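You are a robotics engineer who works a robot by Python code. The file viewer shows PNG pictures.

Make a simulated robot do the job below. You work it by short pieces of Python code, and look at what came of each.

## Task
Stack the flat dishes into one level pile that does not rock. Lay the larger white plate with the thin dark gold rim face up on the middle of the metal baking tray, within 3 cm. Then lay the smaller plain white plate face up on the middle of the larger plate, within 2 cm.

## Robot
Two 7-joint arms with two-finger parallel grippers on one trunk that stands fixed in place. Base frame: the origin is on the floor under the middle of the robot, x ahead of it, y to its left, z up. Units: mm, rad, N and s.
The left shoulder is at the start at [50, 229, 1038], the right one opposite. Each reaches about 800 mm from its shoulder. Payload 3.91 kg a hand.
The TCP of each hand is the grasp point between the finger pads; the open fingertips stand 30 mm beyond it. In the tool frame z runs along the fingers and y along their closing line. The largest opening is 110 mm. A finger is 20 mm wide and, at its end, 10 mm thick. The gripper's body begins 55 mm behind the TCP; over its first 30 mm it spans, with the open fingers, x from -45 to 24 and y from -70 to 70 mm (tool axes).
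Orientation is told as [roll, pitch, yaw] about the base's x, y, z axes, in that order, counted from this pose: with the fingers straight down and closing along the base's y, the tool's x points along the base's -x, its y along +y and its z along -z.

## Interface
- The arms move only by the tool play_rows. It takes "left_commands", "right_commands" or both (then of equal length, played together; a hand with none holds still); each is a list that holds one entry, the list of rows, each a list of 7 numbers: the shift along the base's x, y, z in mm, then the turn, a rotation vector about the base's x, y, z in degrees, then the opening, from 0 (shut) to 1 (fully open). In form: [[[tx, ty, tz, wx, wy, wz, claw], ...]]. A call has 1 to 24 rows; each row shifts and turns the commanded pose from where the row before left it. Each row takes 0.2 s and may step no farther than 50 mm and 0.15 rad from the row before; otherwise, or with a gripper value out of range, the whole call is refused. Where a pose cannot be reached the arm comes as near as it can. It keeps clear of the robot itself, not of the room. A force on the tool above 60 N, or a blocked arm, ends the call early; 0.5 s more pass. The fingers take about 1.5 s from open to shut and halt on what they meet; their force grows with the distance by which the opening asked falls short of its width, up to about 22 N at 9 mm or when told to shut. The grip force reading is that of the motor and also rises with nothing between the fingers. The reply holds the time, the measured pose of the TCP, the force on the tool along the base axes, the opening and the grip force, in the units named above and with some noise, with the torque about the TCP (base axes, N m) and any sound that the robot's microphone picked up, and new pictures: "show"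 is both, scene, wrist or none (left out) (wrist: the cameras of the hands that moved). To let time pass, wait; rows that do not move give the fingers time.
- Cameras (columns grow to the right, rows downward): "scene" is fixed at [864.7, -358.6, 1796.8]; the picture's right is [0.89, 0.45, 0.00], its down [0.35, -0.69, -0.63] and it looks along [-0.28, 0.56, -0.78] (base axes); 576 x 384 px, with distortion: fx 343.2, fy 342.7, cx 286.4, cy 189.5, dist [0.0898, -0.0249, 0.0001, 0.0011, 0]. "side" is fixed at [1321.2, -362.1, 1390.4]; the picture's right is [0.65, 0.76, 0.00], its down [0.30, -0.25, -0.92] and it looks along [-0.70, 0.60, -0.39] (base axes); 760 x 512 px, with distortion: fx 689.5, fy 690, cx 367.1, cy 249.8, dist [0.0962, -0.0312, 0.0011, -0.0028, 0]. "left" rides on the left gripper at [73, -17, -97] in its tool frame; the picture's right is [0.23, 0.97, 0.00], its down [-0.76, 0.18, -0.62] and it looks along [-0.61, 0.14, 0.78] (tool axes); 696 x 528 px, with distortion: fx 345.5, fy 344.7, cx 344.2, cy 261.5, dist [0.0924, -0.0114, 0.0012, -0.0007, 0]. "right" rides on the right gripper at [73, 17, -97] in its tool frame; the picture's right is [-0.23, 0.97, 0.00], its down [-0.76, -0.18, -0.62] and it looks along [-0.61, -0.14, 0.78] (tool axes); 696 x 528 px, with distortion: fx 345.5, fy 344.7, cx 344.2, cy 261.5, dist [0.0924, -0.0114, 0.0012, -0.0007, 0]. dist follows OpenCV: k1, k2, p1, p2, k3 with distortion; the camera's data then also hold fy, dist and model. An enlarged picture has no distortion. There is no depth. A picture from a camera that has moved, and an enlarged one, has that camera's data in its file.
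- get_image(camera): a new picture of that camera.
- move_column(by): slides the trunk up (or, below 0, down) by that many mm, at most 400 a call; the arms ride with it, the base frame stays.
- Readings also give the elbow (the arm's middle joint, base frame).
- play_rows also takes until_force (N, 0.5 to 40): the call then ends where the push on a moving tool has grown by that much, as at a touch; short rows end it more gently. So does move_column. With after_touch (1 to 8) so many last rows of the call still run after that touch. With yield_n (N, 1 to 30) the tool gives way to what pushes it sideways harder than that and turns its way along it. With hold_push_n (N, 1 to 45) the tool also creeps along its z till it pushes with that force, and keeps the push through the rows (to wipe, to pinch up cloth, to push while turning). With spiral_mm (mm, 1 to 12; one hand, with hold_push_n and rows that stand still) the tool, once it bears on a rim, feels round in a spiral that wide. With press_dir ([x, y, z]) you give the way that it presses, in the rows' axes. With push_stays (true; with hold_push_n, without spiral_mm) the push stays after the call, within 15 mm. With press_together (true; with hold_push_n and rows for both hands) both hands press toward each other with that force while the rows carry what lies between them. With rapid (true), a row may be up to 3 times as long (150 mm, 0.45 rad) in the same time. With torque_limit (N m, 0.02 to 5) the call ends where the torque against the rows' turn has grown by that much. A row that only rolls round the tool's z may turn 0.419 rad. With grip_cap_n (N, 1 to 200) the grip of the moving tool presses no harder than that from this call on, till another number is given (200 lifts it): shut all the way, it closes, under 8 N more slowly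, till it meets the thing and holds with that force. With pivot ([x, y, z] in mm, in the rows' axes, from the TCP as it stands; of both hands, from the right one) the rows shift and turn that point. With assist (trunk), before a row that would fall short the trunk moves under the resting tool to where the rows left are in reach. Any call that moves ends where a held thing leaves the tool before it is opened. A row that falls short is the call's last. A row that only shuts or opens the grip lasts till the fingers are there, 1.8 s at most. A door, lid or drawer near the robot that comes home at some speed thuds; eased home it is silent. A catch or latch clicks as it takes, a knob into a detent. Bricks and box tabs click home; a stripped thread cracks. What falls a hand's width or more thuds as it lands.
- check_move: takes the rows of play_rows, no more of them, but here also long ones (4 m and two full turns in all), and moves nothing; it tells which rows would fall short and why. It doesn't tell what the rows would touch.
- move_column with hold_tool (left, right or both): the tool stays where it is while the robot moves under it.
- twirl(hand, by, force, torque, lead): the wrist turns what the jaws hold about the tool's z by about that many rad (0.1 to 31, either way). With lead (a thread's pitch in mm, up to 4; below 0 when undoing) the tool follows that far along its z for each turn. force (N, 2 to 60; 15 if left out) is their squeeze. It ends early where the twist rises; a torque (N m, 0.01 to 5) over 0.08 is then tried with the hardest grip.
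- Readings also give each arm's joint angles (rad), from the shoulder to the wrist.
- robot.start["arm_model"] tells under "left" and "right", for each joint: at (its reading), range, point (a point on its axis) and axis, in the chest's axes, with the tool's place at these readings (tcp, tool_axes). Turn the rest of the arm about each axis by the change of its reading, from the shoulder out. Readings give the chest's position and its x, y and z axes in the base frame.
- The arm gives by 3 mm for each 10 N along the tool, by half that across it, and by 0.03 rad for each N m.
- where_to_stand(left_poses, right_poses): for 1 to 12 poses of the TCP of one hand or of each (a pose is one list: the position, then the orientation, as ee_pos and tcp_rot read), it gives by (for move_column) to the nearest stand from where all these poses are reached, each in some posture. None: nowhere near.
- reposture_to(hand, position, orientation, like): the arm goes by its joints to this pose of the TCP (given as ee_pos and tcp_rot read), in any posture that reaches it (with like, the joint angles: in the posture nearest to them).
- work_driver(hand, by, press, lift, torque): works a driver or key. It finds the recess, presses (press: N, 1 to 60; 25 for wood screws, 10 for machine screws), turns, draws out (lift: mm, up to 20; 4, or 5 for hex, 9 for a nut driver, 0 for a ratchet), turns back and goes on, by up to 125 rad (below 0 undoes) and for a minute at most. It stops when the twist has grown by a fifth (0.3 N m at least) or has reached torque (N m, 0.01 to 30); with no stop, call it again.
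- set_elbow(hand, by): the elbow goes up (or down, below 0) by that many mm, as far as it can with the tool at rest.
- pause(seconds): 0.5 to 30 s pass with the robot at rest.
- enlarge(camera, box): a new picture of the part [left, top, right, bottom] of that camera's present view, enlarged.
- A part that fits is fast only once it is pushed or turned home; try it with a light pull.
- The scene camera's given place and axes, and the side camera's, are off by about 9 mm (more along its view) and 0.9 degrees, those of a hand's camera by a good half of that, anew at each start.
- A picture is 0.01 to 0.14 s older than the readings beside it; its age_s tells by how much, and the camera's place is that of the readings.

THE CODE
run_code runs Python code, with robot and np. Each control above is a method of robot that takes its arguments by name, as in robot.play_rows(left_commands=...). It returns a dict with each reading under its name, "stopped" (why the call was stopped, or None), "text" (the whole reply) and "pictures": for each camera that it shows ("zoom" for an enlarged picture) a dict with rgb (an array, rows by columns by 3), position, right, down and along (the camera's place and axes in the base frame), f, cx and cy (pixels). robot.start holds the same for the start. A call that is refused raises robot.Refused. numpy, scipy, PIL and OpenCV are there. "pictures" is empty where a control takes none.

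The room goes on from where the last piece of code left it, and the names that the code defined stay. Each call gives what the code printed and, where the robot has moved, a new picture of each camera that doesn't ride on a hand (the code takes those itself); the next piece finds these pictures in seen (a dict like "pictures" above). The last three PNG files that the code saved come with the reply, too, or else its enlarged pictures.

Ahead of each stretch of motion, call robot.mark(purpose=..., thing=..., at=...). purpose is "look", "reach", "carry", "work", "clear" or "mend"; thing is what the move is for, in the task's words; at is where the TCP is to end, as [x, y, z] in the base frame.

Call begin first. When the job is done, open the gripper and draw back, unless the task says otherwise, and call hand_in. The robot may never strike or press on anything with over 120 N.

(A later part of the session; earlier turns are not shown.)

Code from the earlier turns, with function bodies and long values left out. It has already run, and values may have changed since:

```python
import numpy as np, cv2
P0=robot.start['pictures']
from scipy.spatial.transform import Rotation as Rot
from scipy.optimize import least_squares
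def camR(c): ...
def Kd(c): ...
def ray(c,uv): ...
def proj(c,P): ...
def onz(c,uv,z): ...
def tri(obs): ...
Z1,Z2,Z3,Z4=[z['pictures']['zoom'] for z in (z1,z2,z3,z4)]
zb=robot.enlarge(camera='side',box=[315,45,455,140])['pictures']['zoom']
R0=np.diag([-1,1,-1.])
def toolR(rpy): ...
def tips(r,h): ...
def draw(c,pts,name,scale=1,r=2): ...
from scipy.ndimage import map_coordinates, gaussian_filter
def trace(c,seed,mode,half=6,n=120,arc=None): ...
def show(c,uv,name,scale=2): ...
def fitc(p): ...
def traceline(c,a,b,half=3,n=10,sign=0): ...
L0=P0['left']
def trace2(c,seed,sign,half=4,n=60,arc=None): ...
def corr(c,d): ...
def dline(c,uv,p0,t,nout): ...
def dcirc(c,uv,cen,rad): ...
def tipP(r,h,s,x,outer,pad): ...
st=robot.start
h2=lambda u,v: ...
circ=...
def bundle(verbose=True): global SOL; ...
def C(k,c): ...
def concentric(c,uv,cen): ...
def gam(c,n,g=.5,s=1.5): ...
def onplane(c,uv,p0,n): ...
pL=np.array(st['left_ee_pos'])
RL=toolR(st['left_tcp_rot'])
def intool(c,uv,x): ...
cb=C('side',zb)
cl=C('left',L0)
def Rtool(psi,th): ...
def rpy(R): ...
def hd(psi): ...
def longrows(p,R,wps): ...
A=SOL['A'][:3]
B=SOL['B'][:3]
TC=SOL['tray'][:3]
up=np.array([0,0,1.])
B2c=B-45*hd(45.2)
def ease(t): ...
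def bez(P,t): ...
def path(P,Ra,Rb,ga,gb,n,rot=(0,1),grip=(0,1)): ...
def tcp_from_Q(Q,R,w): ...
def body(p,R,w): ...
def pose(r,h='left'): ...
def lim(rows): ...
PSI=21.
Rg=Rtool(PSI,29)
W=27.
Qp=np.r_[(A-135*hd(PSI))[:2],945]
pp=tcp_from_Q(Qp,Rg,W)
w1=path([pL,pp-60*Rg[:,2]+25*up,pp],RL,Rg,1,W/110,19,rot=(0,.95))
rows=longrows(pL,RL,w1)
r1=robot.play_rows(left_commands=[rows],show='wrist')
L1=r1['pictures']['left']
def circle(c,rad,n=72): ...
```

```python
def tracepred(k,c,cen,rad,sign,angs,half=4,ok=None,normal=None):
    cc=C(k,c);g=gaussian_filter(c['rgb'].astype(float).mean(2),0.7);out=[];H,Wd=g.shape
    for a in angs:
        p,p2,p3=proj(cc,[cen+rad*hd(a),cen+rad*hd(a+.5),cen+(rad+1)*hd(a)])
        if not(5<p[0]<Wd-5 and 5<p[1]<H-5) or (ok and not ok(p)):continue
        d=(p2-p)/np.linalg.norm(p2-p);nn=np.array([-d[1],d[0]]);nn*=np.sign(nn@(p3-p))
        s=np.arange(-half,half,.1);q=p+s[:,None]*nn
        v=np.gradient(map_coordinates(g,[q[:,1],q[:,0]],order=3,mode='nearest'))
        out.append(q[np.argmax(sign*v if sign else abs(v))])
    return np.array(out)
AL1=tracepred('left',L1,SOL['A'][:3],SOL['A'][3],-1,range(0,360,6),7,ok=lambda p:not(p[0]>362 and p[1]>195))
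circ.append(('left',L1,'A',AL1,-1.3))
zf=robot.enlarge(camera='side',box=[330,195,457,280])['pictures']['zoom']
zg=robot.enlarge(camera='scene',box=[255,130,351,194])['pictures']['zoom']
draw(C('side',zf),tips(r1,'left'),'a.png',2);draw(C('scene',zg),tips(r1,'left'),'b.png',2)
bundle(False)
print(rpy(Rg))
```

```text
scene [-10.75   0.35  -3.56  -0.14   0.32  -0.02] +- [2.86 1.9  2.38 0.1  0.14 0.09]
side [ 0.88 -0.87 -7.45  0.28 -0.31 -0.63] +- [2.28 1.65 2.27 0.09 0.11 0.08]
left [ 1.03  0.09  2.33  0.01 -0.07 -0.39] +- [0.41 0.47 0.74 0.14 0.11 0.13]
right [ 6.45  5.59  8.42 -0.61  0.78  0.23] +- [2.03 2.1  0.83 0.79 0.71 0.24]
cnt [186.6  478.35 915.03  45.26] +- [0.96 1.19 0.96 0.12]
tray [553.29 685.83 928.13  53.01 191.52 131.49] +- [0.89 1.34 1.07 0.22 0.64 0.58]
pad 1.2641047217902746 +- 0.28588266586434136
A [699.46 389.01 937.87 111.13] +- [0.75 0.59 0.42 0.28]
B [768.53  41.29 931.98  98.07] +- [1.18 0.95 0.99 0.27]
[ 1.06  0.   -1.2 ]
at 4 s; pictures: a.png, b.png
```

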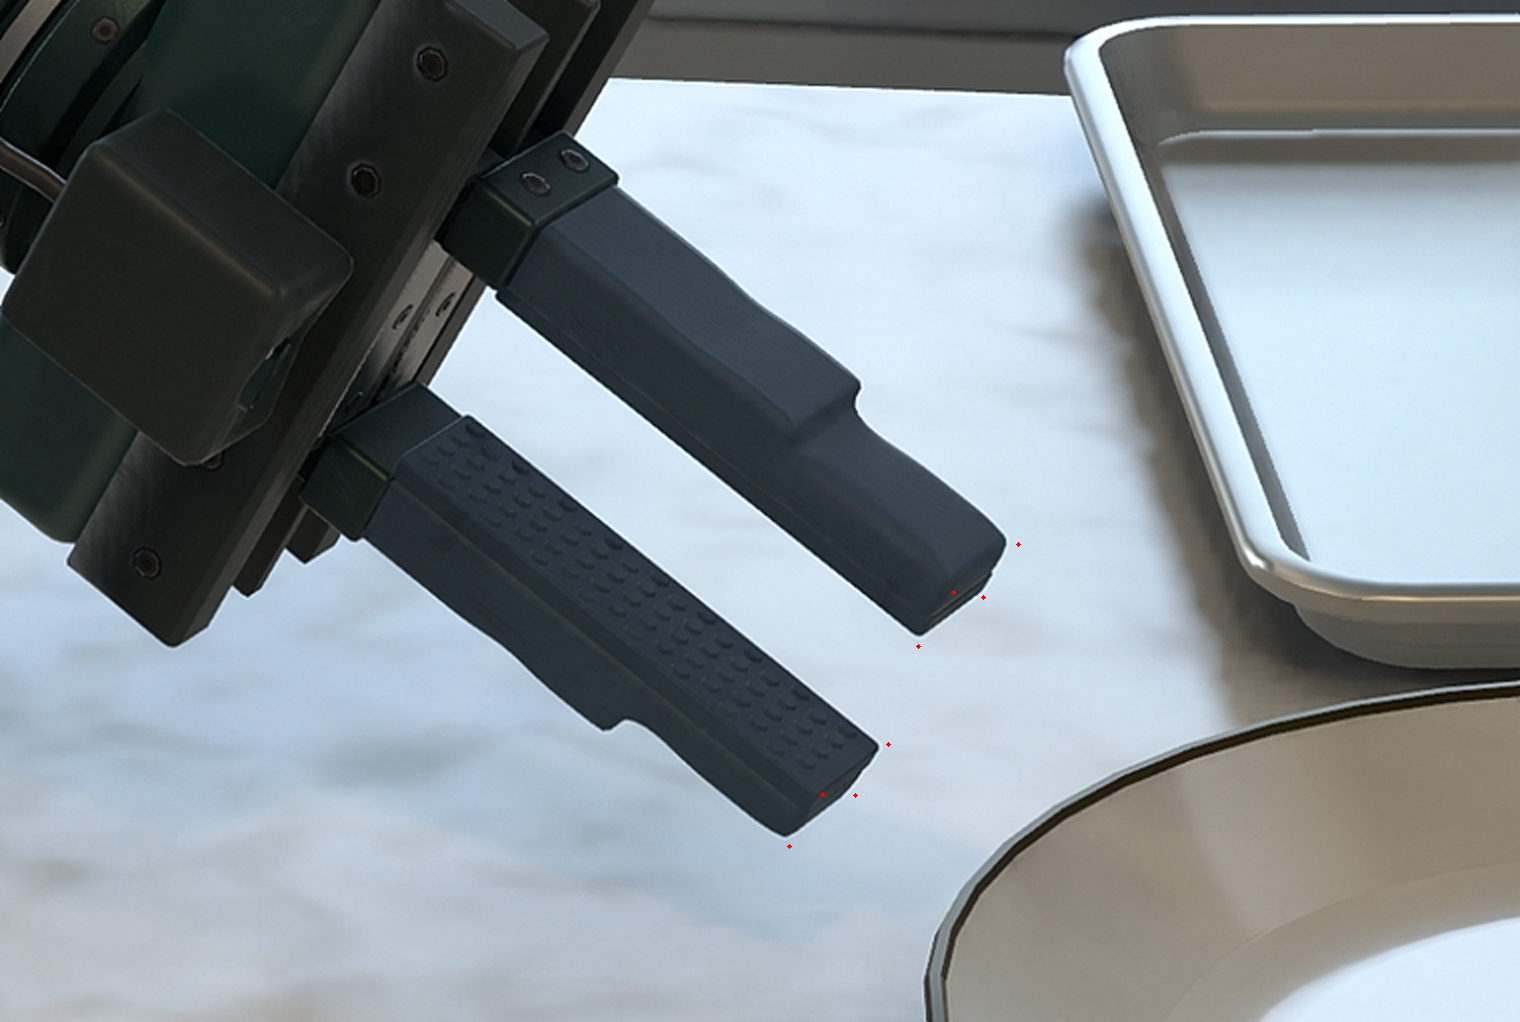

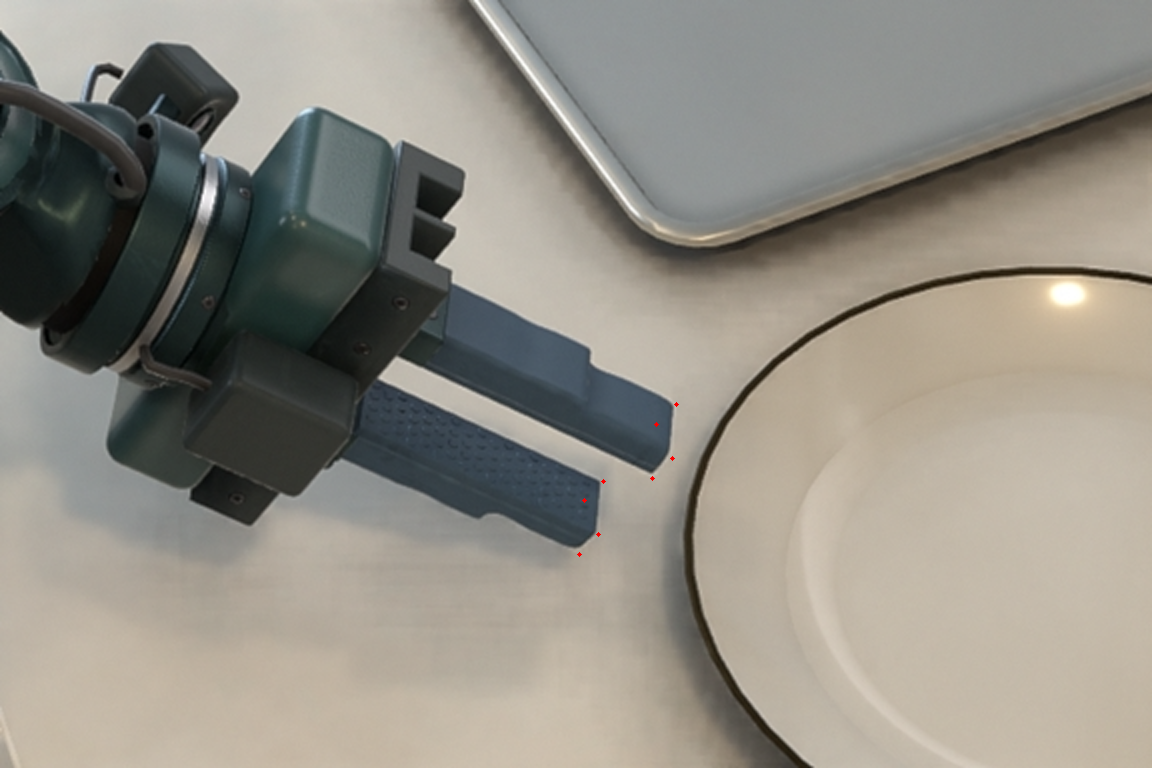

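```python
A=SOL['A'][:3].copy();B=SOL['B'][:3].copy();TC=SOL['tray'][:3].copy()
def Qof(r,h='left'):
    p,R=pose(r,h);return p+30*R[:,2]-r[h+'_gripper_width']/2*R[:,1]
def brief(r,h='left'):
    p,R=pose(r,h)
    print('t',r['t'],'stop',r['stopped'],'p',p,'psi %.1f th %.1f'%(np.degrees(np.arctan2(R[1,2],R[0,2])),np.degrees(-np.arcsin(R[2,2]))),'F',r[h+'_force'],'T',r[h+'_ft_torque'],'w',r[h+'_gripper_width'],'gf',r[h+'_grip_force'],'Q',Qof(r,h),'elbow',r[h+'_elbow'])
    for l in r['text'].split('\n'):
        if not l.startswith(('left_','right_','t:','chest','trunk','left joints','right joints')):print('   ',l)
p,R=pose(r1)
wp=[(tcp_from_Q(np.r_[(A-rr*hd(PSI))[:2],z],Rg,28.),Rg,W/110) for rr,z in((126,936),(116,929.5),(106,925.7),(96,924.3),(87.5,923.7))]
rows=longrows(p,Rg,wp);print(np.array(rows))
r2=robot.play_rows(left_commands=[rows],until_force=3,show='wrist');brief(r2)
print('r',np.linalg.norm((Qof(r2)-A)[:2]))
draw(C('left',r2['pictures']['left']),np.r_[circle(SOL['A'],SOL['A'][3]),tips(r2,'left')],'a.png',2)
zf=robot.enlarge(camera='side',box=[340,205,490,305])['pictures']['zoom'];gam(zf,'b.png',.7)
```

```text
[[ 8.97  3.88 -7.31  0.    0.    0.    0.25]
 [ 9.34  3.58 -6.5   0.    0.    0.    0.25]
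 [ 9.34  3.58 -3.8   0.    0.    0.    0.25]
 [ 9.34  3.58 -1.4   0.    0.    0.    0.25]
 [ 7.94  3.05 -0.6   0.    0.    0.    0.25]]
t 6.7 stop None p [598.5 352.  951.8] psi 20.7 th 28.9 F [-0.2, -0.6, -0.1] T [0.0, -0.02, -0.01] w 28.1 gf 0.0 Q [616.75 358.85 925.01] elbow [227.2, 434.6, 1189.8]
r 88.04167268456821
at 7 s; pictures: scene, side, a.png, b.png
```

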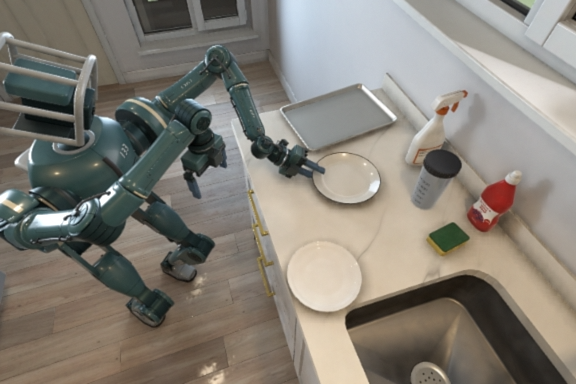

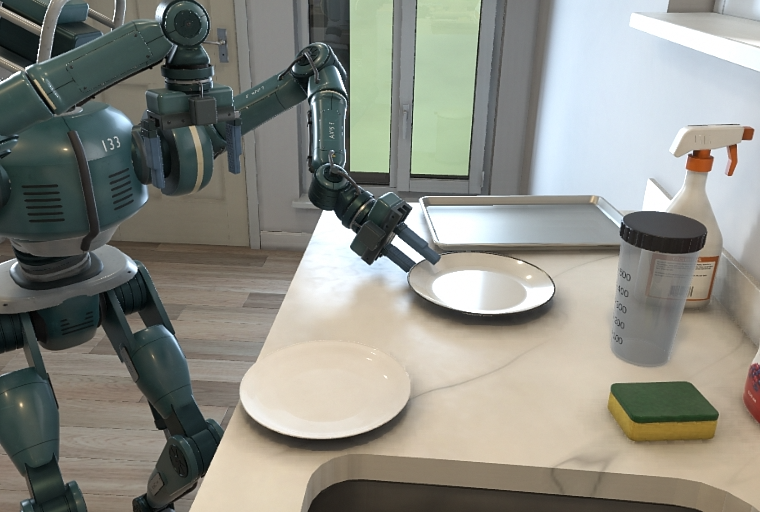

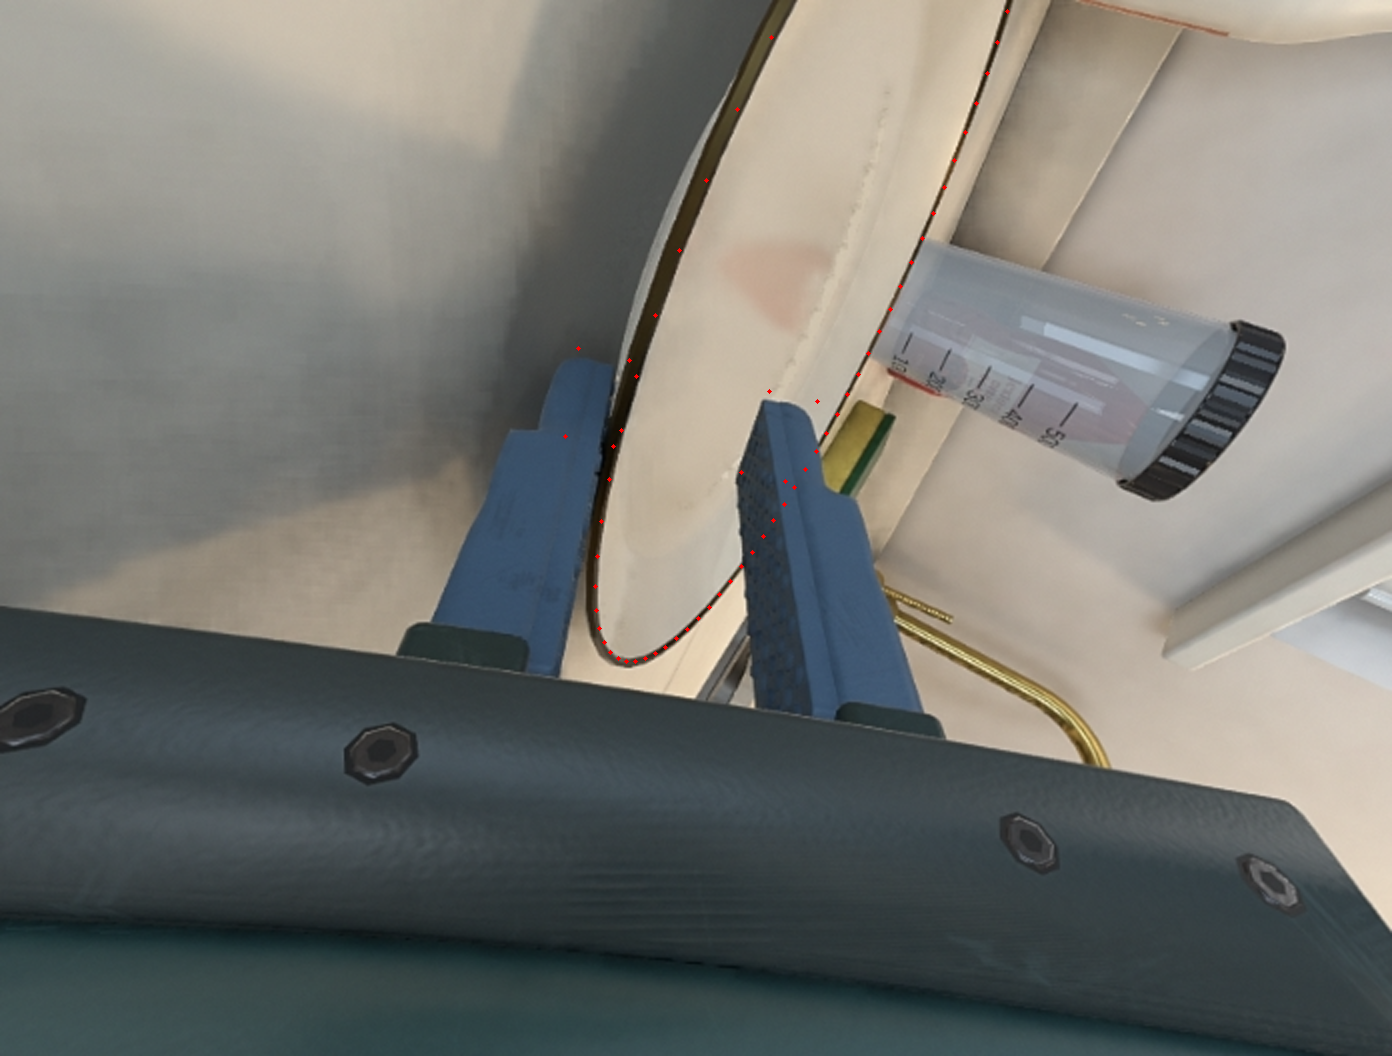

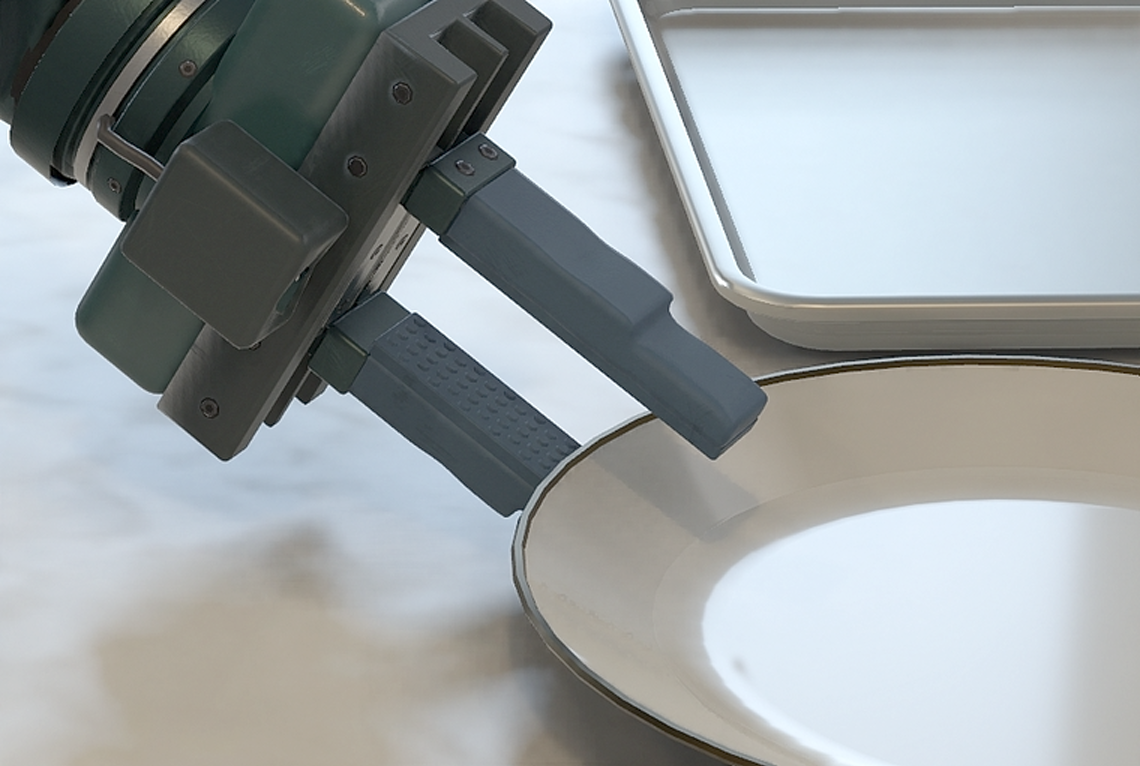

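```python
def fitplate(views,c0,rad,n0=(0,0)):
    def frame(x):
        n=np.array([x[3],x[4],1.]);return n/np.linalg.norm(n)
    def f(x):
        n=frame(x);out=[]
        for cc,uv,rho in views:
            q=onplane(cc,uv,x[:3],n)-x[:3];e=q/np.linalg.norm(q,axis=1)[:,None]
            out.append(dline(cc,uv,x[:3]+rad*e,np.cross(n,e),e)-rho)
        return np.concatenate(out)
    s=least_squares(f,np.r_[c0,n0],loss='soft_l1',f_scale=.5,x_scale=[1,1,1,.01,.01]);return s.x[:3],frame(s.x),np.median(abs(s.fun))
d=2.5*hd(PSI)-2*up
rows=[[*map(float,d),0,0,0,W/110],[0,0,0,0,0,0,W/110]]+[[*map(float,-1.2*hd(PSI)),0,0,0,g] for g in(.19,.13,.07)]+[[0,0,0,0,0,0,0.]]*3
r3=robot.play_rows(left_commands=[rows],show='wrist');brief(r3)
draw(C('left',r3['pictures']['left']),np.r_[circle(SOL['A'],SOL['A'][3])],'a.png',2)
zf=robot.enlarge(camera='side',box=[340,190,580,340])['pictures']['zoom'];gam(zf,'b.png',.7)
```

```text
t 9.5 stop None p [598.5 351.  949.4] psi 20.7 th 29.7 F [-0.8, -0.3, 0.4] T [-0.14, 0.37, -0.01] w 3.8 gf 21.8 Q [621.99 359.86 932.87] elbow [224.0, 436.9, 1190.3]
at 10 s; pictures: scene, side, a.png, b.png
```

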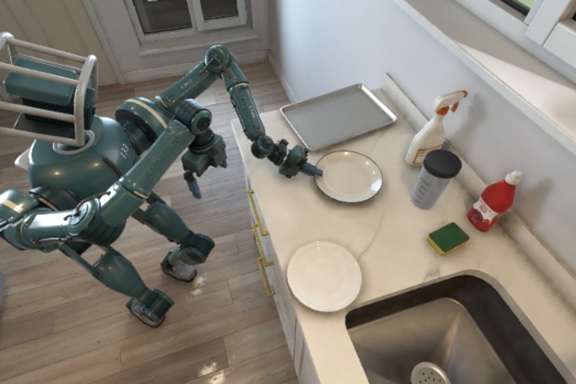

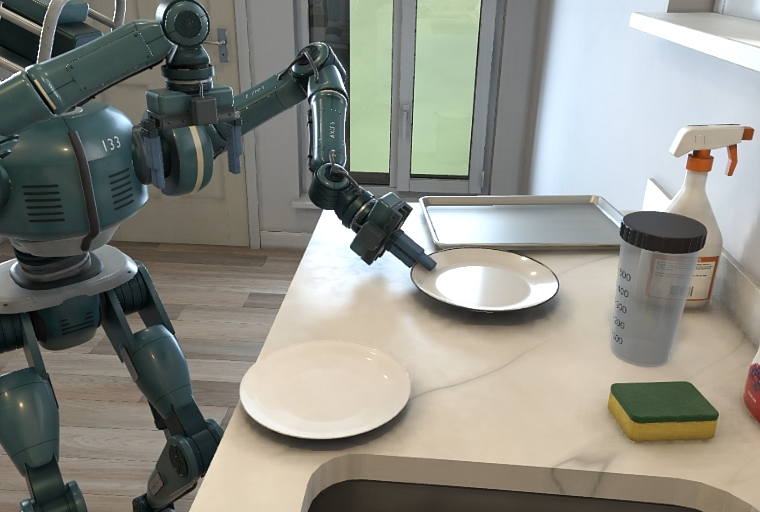

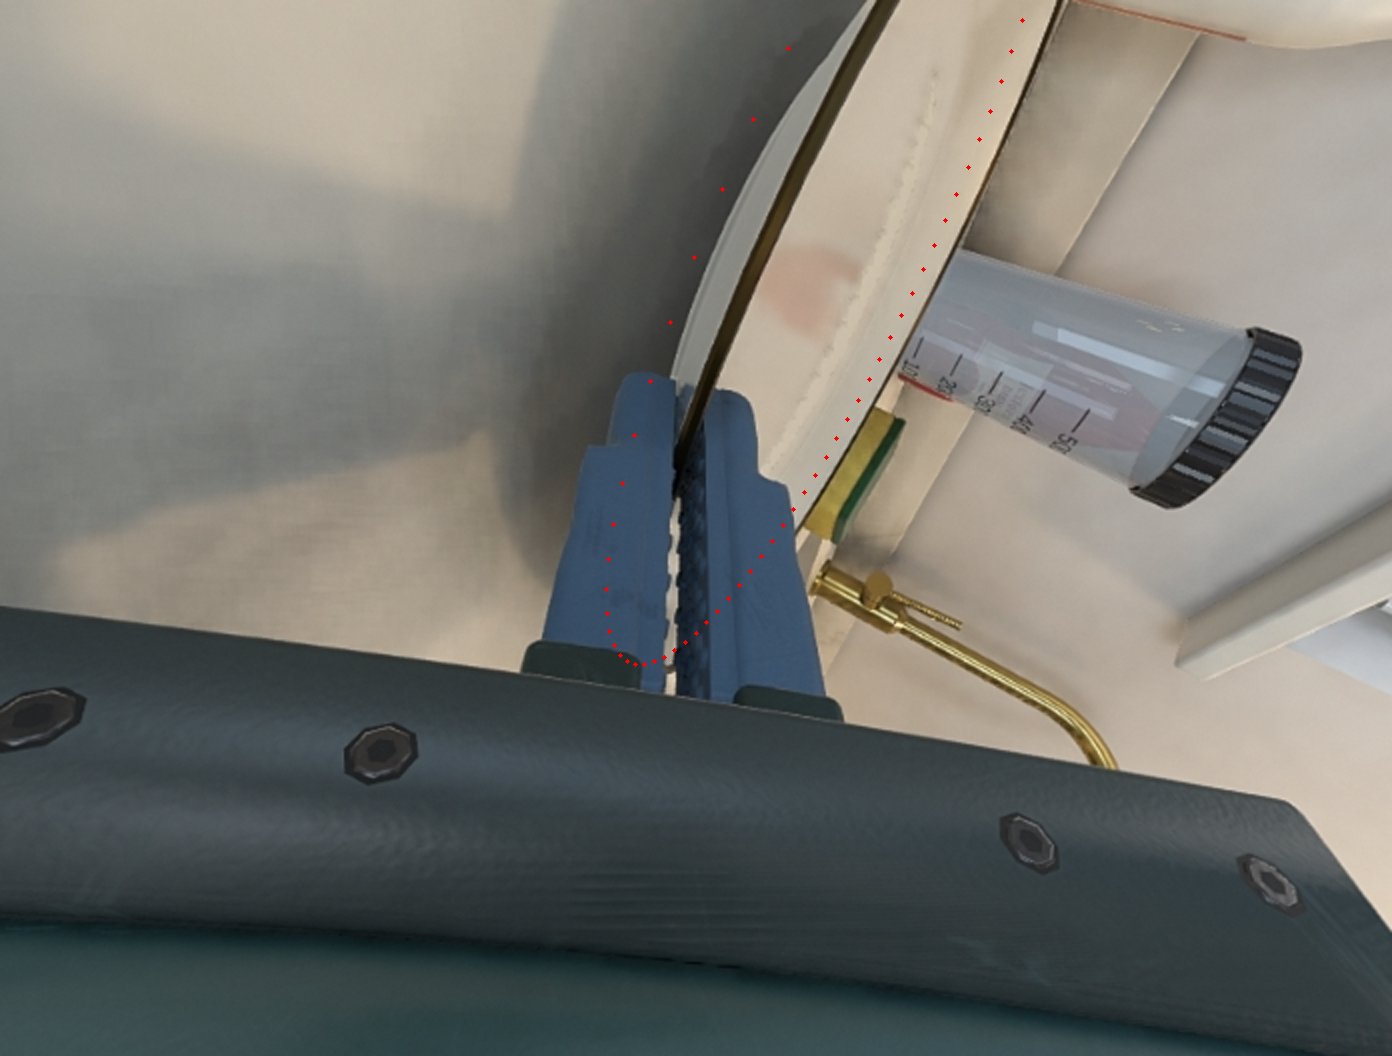

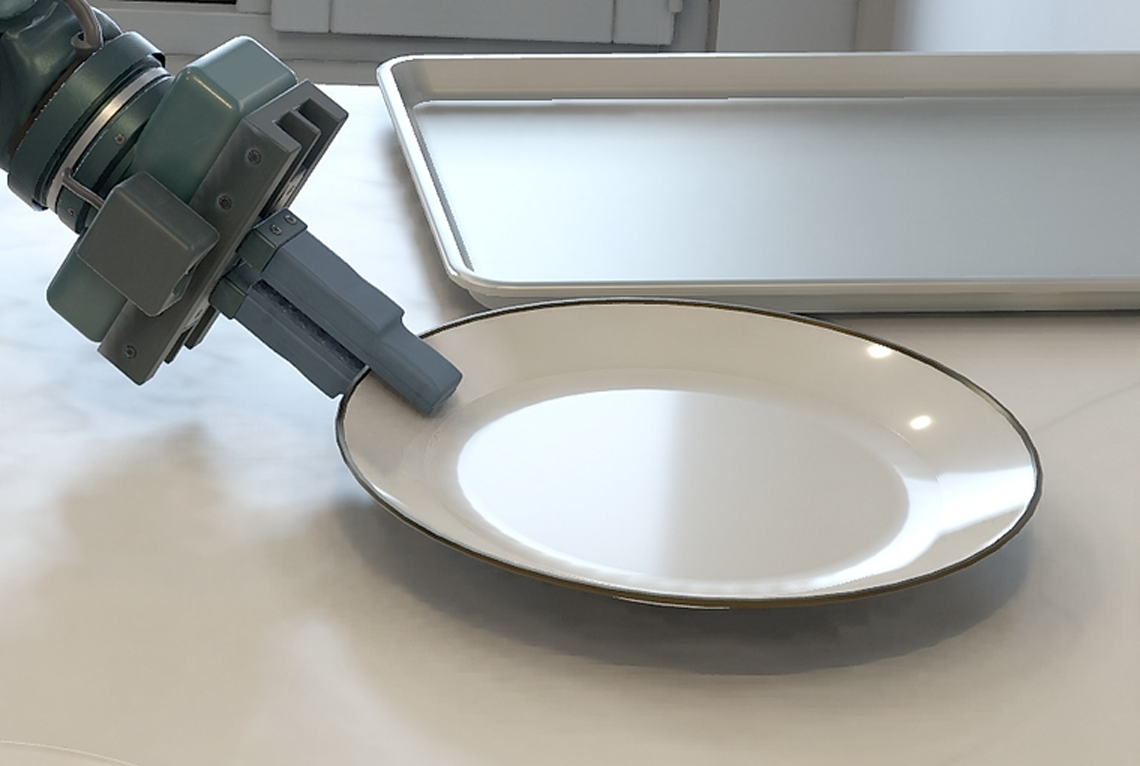

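```python
def ring(c,n,rad,angs):
    e1=np.array([1,0,0.])-n[0]*n;e1/=np.linalg.norm(e1);e2=np.cross(n,e1);a=np.radians(np.array(angs,float))
    return c+rad*(np.cos(a)[:,None]*e1+np.sin(a)[:,None]*e2)
def tracering(cc,c,n,rad,sign,half,thr=.3):
    g=gaussian_filter(cc['rgb'].astype(float).mean(2),0.7);out=[];H,Wd=g.shape
    an=np.arange(0,360,5.);P=proj(cc,ring(c,n,rad,an));P2=proj(cc,ring(c,n,rad,an+.5));P3=proj(cc,ring(c,n,rad+1,an))
    front_=(ring(c,n,rad,an)-cc['position']);front_=front_@cc['along']/np.linalg.norm(front_,axis=1)
    for p,p2,p3,fr in zip(P,P2,P3,front_):
        if fr<.55 or not(5<p[0]<Wd-5 and 5<p[1]<H-5):continue
        d=(p2-p)/np.linalg.norm(p2-p);nn=np.array([-d[1],d[0]]);nn*=np.sign(nn@(p3-p))
        s=np.arange(-half,half,.1);q=p+s[:,None]*nn
        v=gaussian_filter(np.gradient(map_coordinates(g,[q[:,1],q[:,0]],order=1,mode='nearest')),4);v=sign*v if sign else abs(v)
        if v.max()>thr: out.append(q[np.argmax(v)])
    return np.array(out)
def zoomon(k,c,rad):
    base=C(k,P0[k]);u=proj(base,np.r_[circle(c,rad*1.15),circle(c-25*up,rad*1.15),circle(c+20*up,rad*1.15)]);H,Wd=P0[k]['rgb'].shape[:2]
    return C(k,robot.enlarge(camera=k,box=[int(max(0,u[:,0].min())),int(max(0,u[:,1].min())),int(min(Wd,u[:,0].max())),int(min(H,u[:,1].max()))])['pictures']['zoom'])
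def measure(name,c,n=up,hand=True,halves=(14,8,4),save=True,cams=None):
    rad=SOL[name][3];sign,rho=(-1,-1.3) if name=='A' else (0,1.5)
    if cams is None: cams=[zoomon('scene',c,rad),zoomon('side',c,rad)]+([C('left',robot.get_image(camera='left')['pictures']['left'])] if hand else [])
    for hf in halves:
        views=[(cc,tracering(cc,c,n,rad+(rho if name=='B' else 0),sign,hf,1. if name=='A' else .25),rho) for cc in cams];views=[v for v in views if len(v[1])]
        c,n,e=fitplate(views,c,rad,n[:2]/n[2])
    print(name,'centre',c,'normal',n*100,'tilt %.1f'%np.degrees(np.arccos(n[2])),'err %.2f'%e)
    if save:
        for cc,f in zip(cams,'abc'):draw(cc,ring(c,n,rad,range(0,360,10)),f+'.png',1.5 if f=='a' else 1,1)
    return c,n
cA,nA=measure('A',A+6*hd(PSI)+9*up)
p,R=pose(r3);relA=((cA-p)@R,nA@R);print(relA)
g=robot.get_image(camera='left');print(g['text'])
```

```text
A centre [704.17 390.93 945.35] normal [ 0.6  -1.09 99.99] tilt 0.7 err 0.17
(array([  0.06,  52.5 , 100.1 ]), array([-0.01,  0.87, -0.49]))
taken
at 10 s; pictures: a.png, b.png, c.png
```

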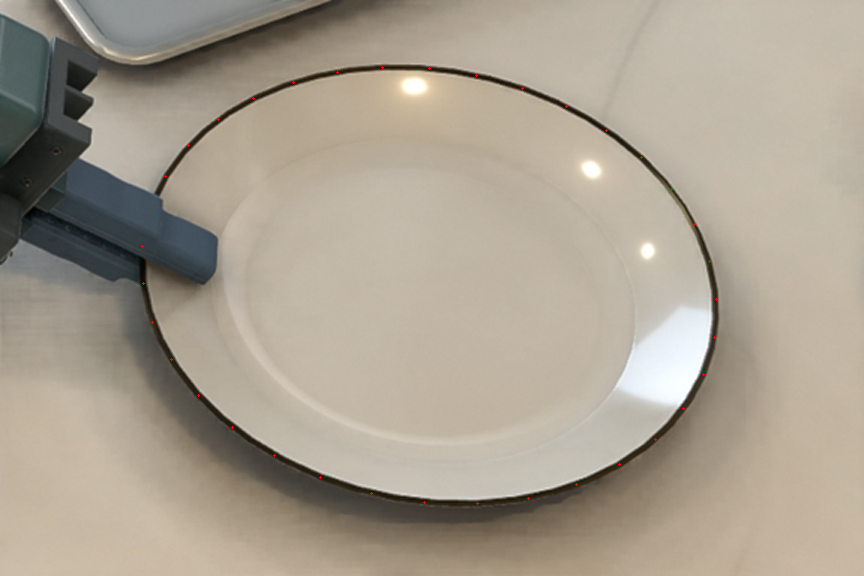

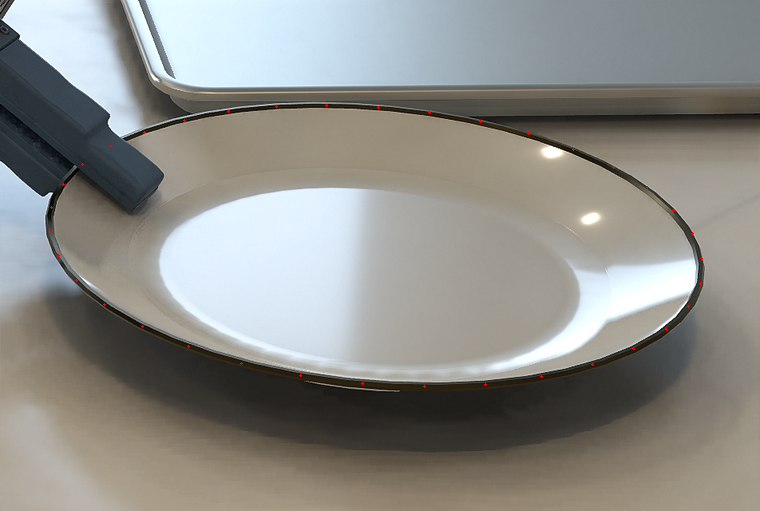

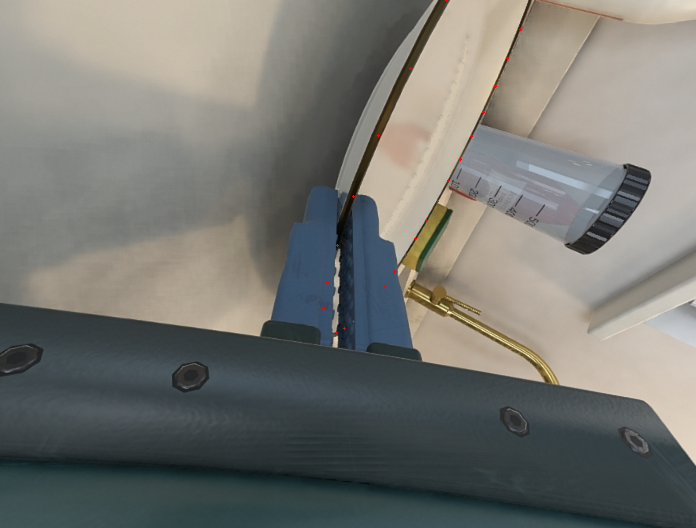

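```python
cs=C('scene',Z1)
print('spray',onz(cs,[(446,237),(460,252),(490,250)],915),'shaker',onz(cs,[(459,335),(480,355),(510,350)],915))
def tcp_for(rel,c,R): return np.array(c)-R@rel[0]
p,R=pose(r3)
Rp=Rtool(21.4,34.5)
cfin=np.r_[TC[:2],916+23+76*np.sin(np.radians(5))]+2*hd(21.4)
pfin=tcp_for(relA,cfin,Rp);ph=pfin+22*up
w=path([p,p+90*up,ph+55*up,ph],R,Rp,0,0,20,rot=(.3,1))
rows=longrows(p,R,w)+[[0]*7]*3
print(pfin,lim(rows));print(np.array([np.r_[q+Q@relA[0],q+Q@[0,-70,-55]] for q,Q,g in w]).round(0))
ck=robot.check_move(left_commands=[rows])['text'];print(ck)
```

```text
spray [[853.47 579.96 915.  ]
 [879.29 559.59 915.  ]
 [917.14 583.31 915.  ]] shaker [[915.54 409.63 915.  ]
 [948.28 389.57 915.  ]
 [981.63 415.59 915.  ]]
[450.68 645.55 959.06] (23, np.float64(36.8), np.float64(0.009))
[[ 704.  391.  947.  521.  322.  918.]
 [ 704.  392.  953.  521.  323.  923.]
 [ 703.  394.  961.  520.  325.  931.]
 [ 700.  400.  970.  517.  331.  941.]
 [ 694.  410.  981.  512.  341.  951.]
 [ 686.  426.  991.  504.  357.  962.]
 [ 676.  448. 1000.  493.  379.  971.]
 [ 662.  475. 1007.  479.  406.  978.]
 [ 647.  506. 1012.  464.  436.  984.]
 [ 630.  538. 1014.  447.  469.  987.]
 [ 614.  571. 1013.  430.  501.  988.]
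 [ 598.  602. 1010.  415.  532.  987.]
 [ 584.  629. 1006.  401.  558.  984.]
 [ 573.  651.  999.  390.  580.  980.]
 [ 565.  667.  992.  382.  596.  974.]
 [ 560.  677.  985.  376.  606.  969.]
 [ 557.  683.  978.  373.  612.  963.]
 [ 556.  686.  973.  372.  614.  959.]
 [ 555.  686.  969.  372.  615.  956.]
 [ 555.  687.  968.  372.  615.  955.]]
every row is in reach
at 10 s; pictures: scene, side
```

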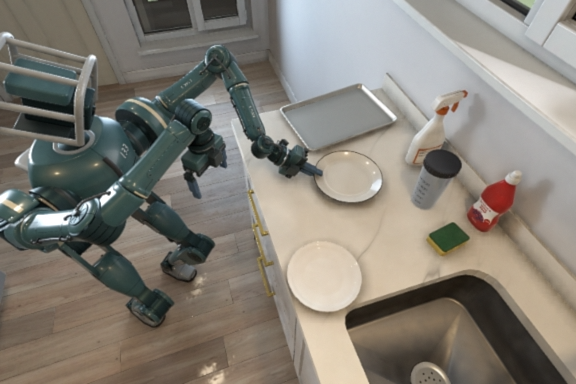

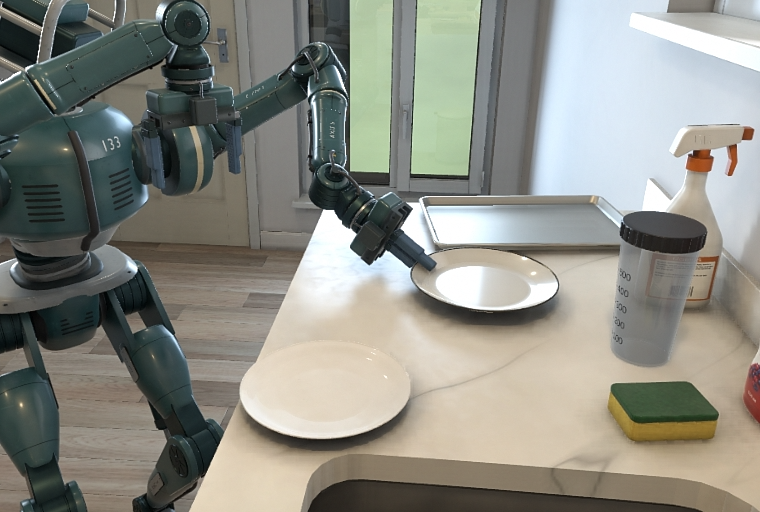

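```python
robot.mark(purpose='carry',thing='larger white plate with the dark gold rim',at=[float(v) for v in pfin])
r4=robot.play_rows(left_commands=[rows]);brief(r4)
p,R=pose(r4)
cA,nA=measure('A',p+R@relA[0],R@relA[1])
print('rel',(cA-p)@R,nA@R*100,'before',relA[0],relA[1]*100)
```

```text
t 12.1 stop stopped in row 11 (left hand): the held thing left the tool; the commanded pose is now the measured one p [ 520.2  508.3 1020.5] psi 21.2 th 30.1 F [-0.1, 0.6, -0.1] T [-0.01, -0.01, 0.0] w 0.0 gf 17.2 Q [ 544.4   517.69 1005.47] elbow [77.5, 529.7, 1120.2]
    stopped in row 11 (left hand): the held thing left the tool; the commanded pose is now the measured one
A centre [ 630.35  534.15 1018.05] normal [-1.61  3.64 99.92] tilt 2.3 err 0.67
rel [-15.81  53.99  98.19] [  3.88  86.39 -50.22] before [  0.06  52.5  100.1 ] [ -1.23  86.92 -49.43]
at 12 s; pictures: scene, side, a.png, b.png, c.png
```

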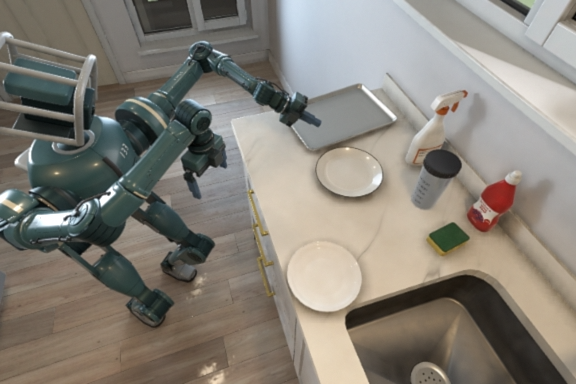

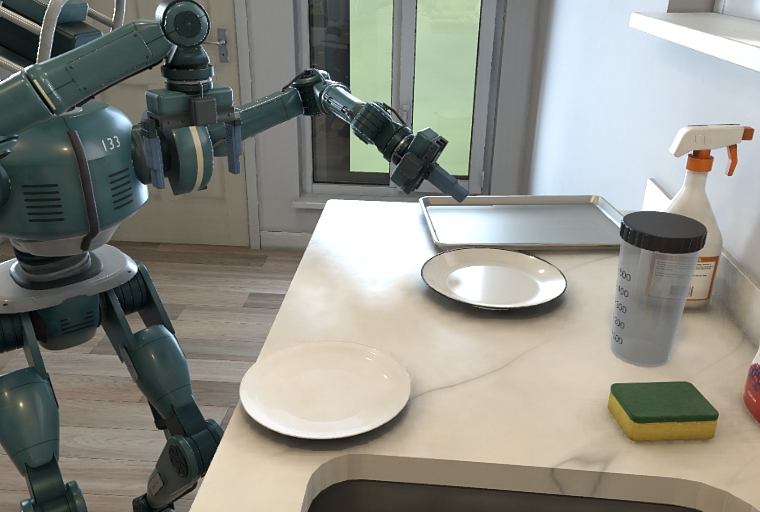

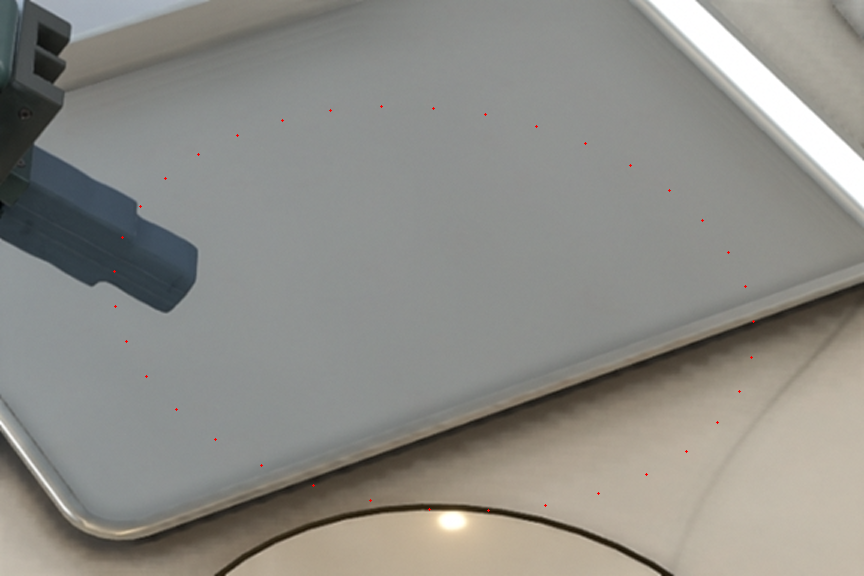

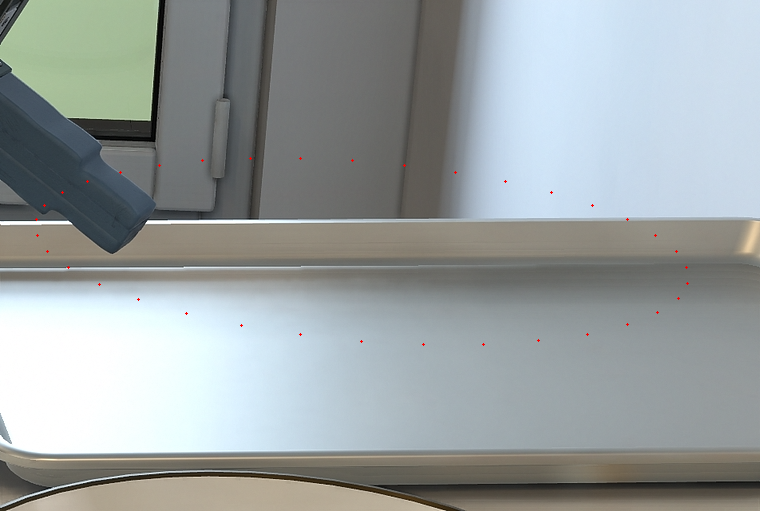

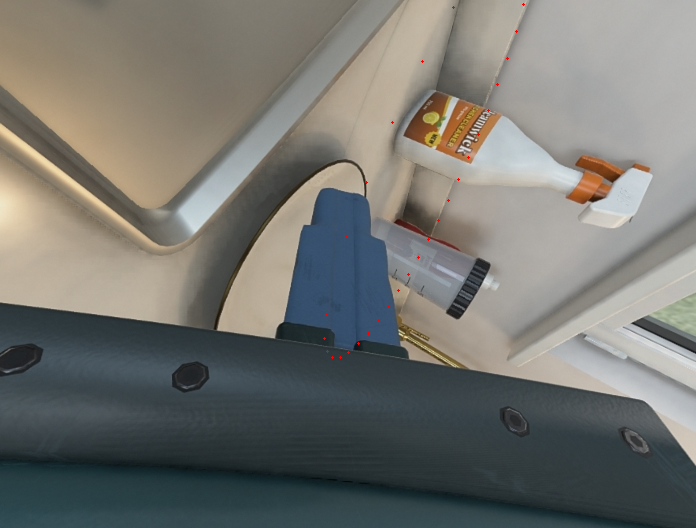

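```python
print(r3['text']);print(r4['text'])
c0=onz(C('scene',P0['scene']),[(349,171.5)],938)[0]
cA,nA=measure('A',c0,hand=False)
```

```text
t: 9.5
left_ee_pos: [598.5, 351.0, 949.4]
left_tcp_rot: [1.052, 0.0, -1.21]
left_force: [-0.8, -0.3, 0.4]
left_mean force: [0.13, -0.21, -0.03]
left_ft_torque: [-0.14, 0.37, -0.01]
left_gripper_width: 3.8
left_grip_force: 21.8
left_joint angles: [-0.768, 2.384, 0.482, 1.85, 0.728, -0.857, 0.298]
left_elbow: [224.0, 436.9, 1190.3]
right_ee_pos: [408.6, 77.3, 1117.8]
right_tcp_rot: [0.001, 0.0, 0.001]
right_force: [0.0, -1.0, -0.4]
right_mean force: [0.11, 0.08, -0.21]
right_ft_torque: [0.01, -0.04, 0.0]
right_gripper_width: 109.8
right_grip_force: 0.0
right_joint angles: [2.033, -0.098, -1.264, 1.079, -1.257, 1.993, -1.826]
right_elbow: [320.0, -182.1, 1179.1]
left joints allow a turn about the tool's z of: [3.491, -2.967]
trunk travel left (down, up): [-258.0, 245.0]
chest position: [0.7, -0.2, 1036.4]
chest axes: [[1.0, 0.0, -0.0004], [0.0, 1.0, -0.0002], [0.0004, 0.0002, 1.0]]
t: 12.1
left_ee_pos: [520.2, 508.3, 1020.5]
left_tcp_rot: [1.046, -0.001, -1.2]
left_force: [-0.1, 0.6, -0.1]
left_ft_torque: [-0.01, -0.01, 0.0]
left_gripper_width: 0.0
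left_grip_force: 17.2
left_joint angles: [-0.086, 1.84, 0.134, 1.876, 0.976, -0.822, -0.497]
left_elbow: [77.5, 529.7, 1120.2]
right_ee_pos: [408.4, 77.2, 1117.7]
right_tcp_rot: [0.002, 0.0, 0.001]
right_force: [-0.1, -0.5, -0.4]
right_ft_torque: [0.02, 0.02, 0.03]
right_gripper_width: 109.8
right_grip_force: 0.0
right_joint angles: [2.03, -0.096, -1.265, 1.08, -1.257, 1.993, -1.826]
right_elbow: [320.0, -182.1, 1179.1]
left joints allow a turn about the tool's z of: [3.665, -3.665]
trunk travel left (down, up): [-258.0, 245.0]
chest position: [0.7, 0.6, 1038.1]
chest axes: [[1.0, 0.0, 0.0], [0.0, 1.0, -0.0001], [0.0, 0.0001, 1.0]]
stopped in row 11 (left hand): the held thing left the tool; the commanded pose is now the measured one
A centre [699.06 419.06 937.53] normal [  0.03  -0.29 100.  ] tilt 0.2 err 0.12
at 12 s; pictures: a.png, b.png
```

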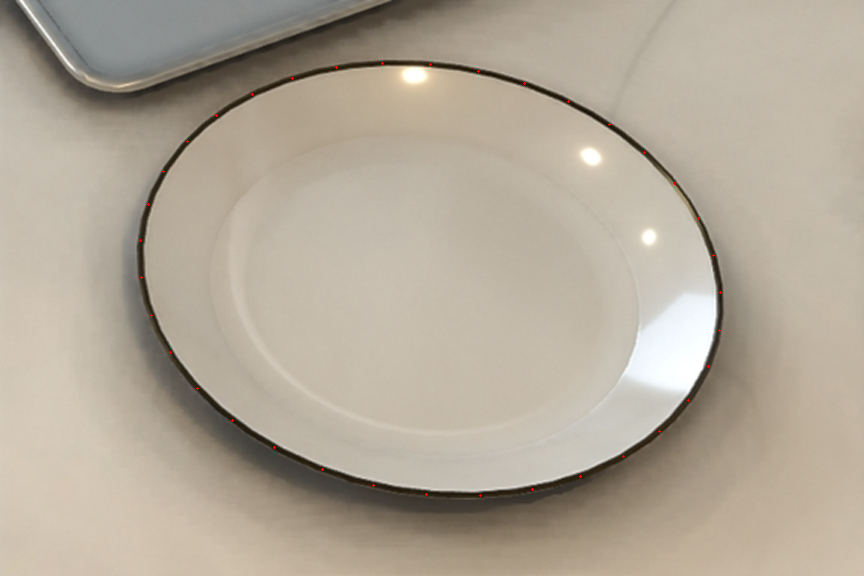

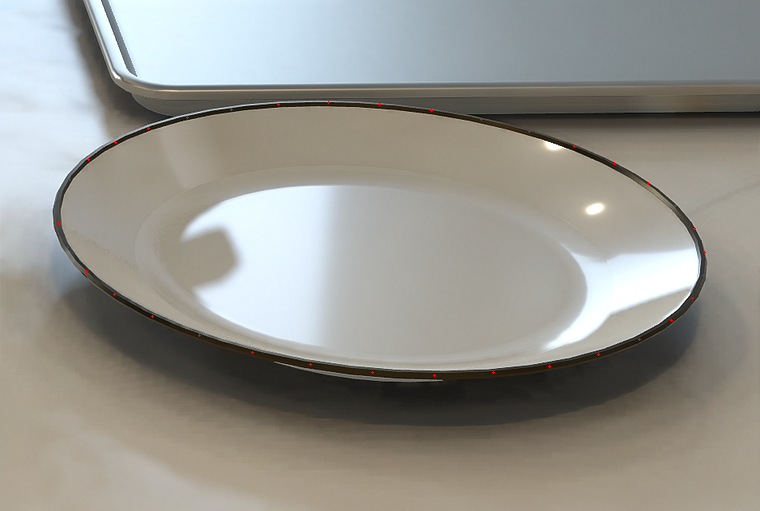

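```python
A=cA.copy();PSI=27.;Rg=Rtool(PSI,29);W=38.
def brief(r,h='left'):
    p,R=pose(r,h)
    print('t',r['t'],'stop',r['stopped'],'p',p,'psi %.1f th %.1f'%(np.degrees(np.arctan2(R[1,2],R[0,2])),np.degrees(-np.arcsin(R[2,2]))),'F',r[h+'_force'],'Fm',r.get(h+'_mean force'),'T',r[h+'_ft_torque'],'w',r[h+'_gripper_width'],'gf',r[h+'_grip_force'],'Q',Qof(r,h),'elbow',r[h+'_elbow'])
    for l in r['text'].split('\n'):
        if not l.startswith(('left_','right_','t:','chest','trunk','left joints','right joints')):print('   ',l)
p,R=pose(r4)
pp=tcp_from_Q(np.r_[(A-119*hd(PSI))[:2],931],Rg,W)
w=path([p,p+np.array([0,-90,0]),pp-45*hd(PSI)+30*up,pp],R,Rg,0,W/110,12,grip=(0,.5))
w=[(a,b,W/110) for a,b,g in w]
rows=longrows(p,R,w);print(lim(rows),[int(body(q,Q,g*110)[:,2].min()) for q,Q,g in w])
ck=robot.check_move(left_commands=[rows])['text'];print(ck)
if ck.startswith('every'):
    robot.mark(purpose='mend',thing='larger white plate with the dark gold rim',at=[float(v) for v in tcp_from_Q(np.r_[(A-85*hd(PSI))[:2],923],Rg,W)])
    r5=robot.play_rows(left_commands=[rows]);brief(r5)
    p,R=pose(r5);wm=r5['left_gripper_width']
    wp=[(tcp_from_Q(np.r_[(A-rr*hd(PSI))[:2],z],R,wm),Rg,W/110) for rr,z in((108,926.5),(98,924.5),(90,923.4),(85,922.8))]
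    r6=robot.play_rows(left_commands=[longrows(p,Rg,wp)+[[0,0,0,0,0,0,W/110]]*2],until_force=3,show='wrist');brief(r6)
    cA,nA=measure('A',A);print('r',np.linalg.norm((Qof(r6)-cA)[:2]))
```

```text
(12, np.float64(27.2), np.float64(0.013)) [980, 979, 978, 975, 969, 962, 953, 944, 936, 928, 924, 922]
every row is in reach
t 15.6 stop None p [578.  356.3 959. ] psi 27.0 th 28.8 F [0.5, 0.1, -0.6] Fm None T [0.0, 0.01, 0.0] w 38.1 gf 0.0 Q [593.22 364.12 927.85] elbow [216.5, 440.2, 1186.8]
t 17.5 stop None p [608.6 371.9 954.3] psi 26.8 th 28.9 F [0.7, -1.1, 0.5] Fm [-0.07, -0.5, 0.24] T [-0.06, -0.01, 0.0] w 38.1 gf 0.1 Q [623.81 379.6  923.12] elbow [231.8, 431.3, 1182.8]
A centre [698.93 418.93 937.34] normal [ -0.18  -0.39 100.  ] tilt 0.2 err 0.30
r 84.80087377637086
at 18 s; pictures: scene, side, a.png, b.png, c.png
```

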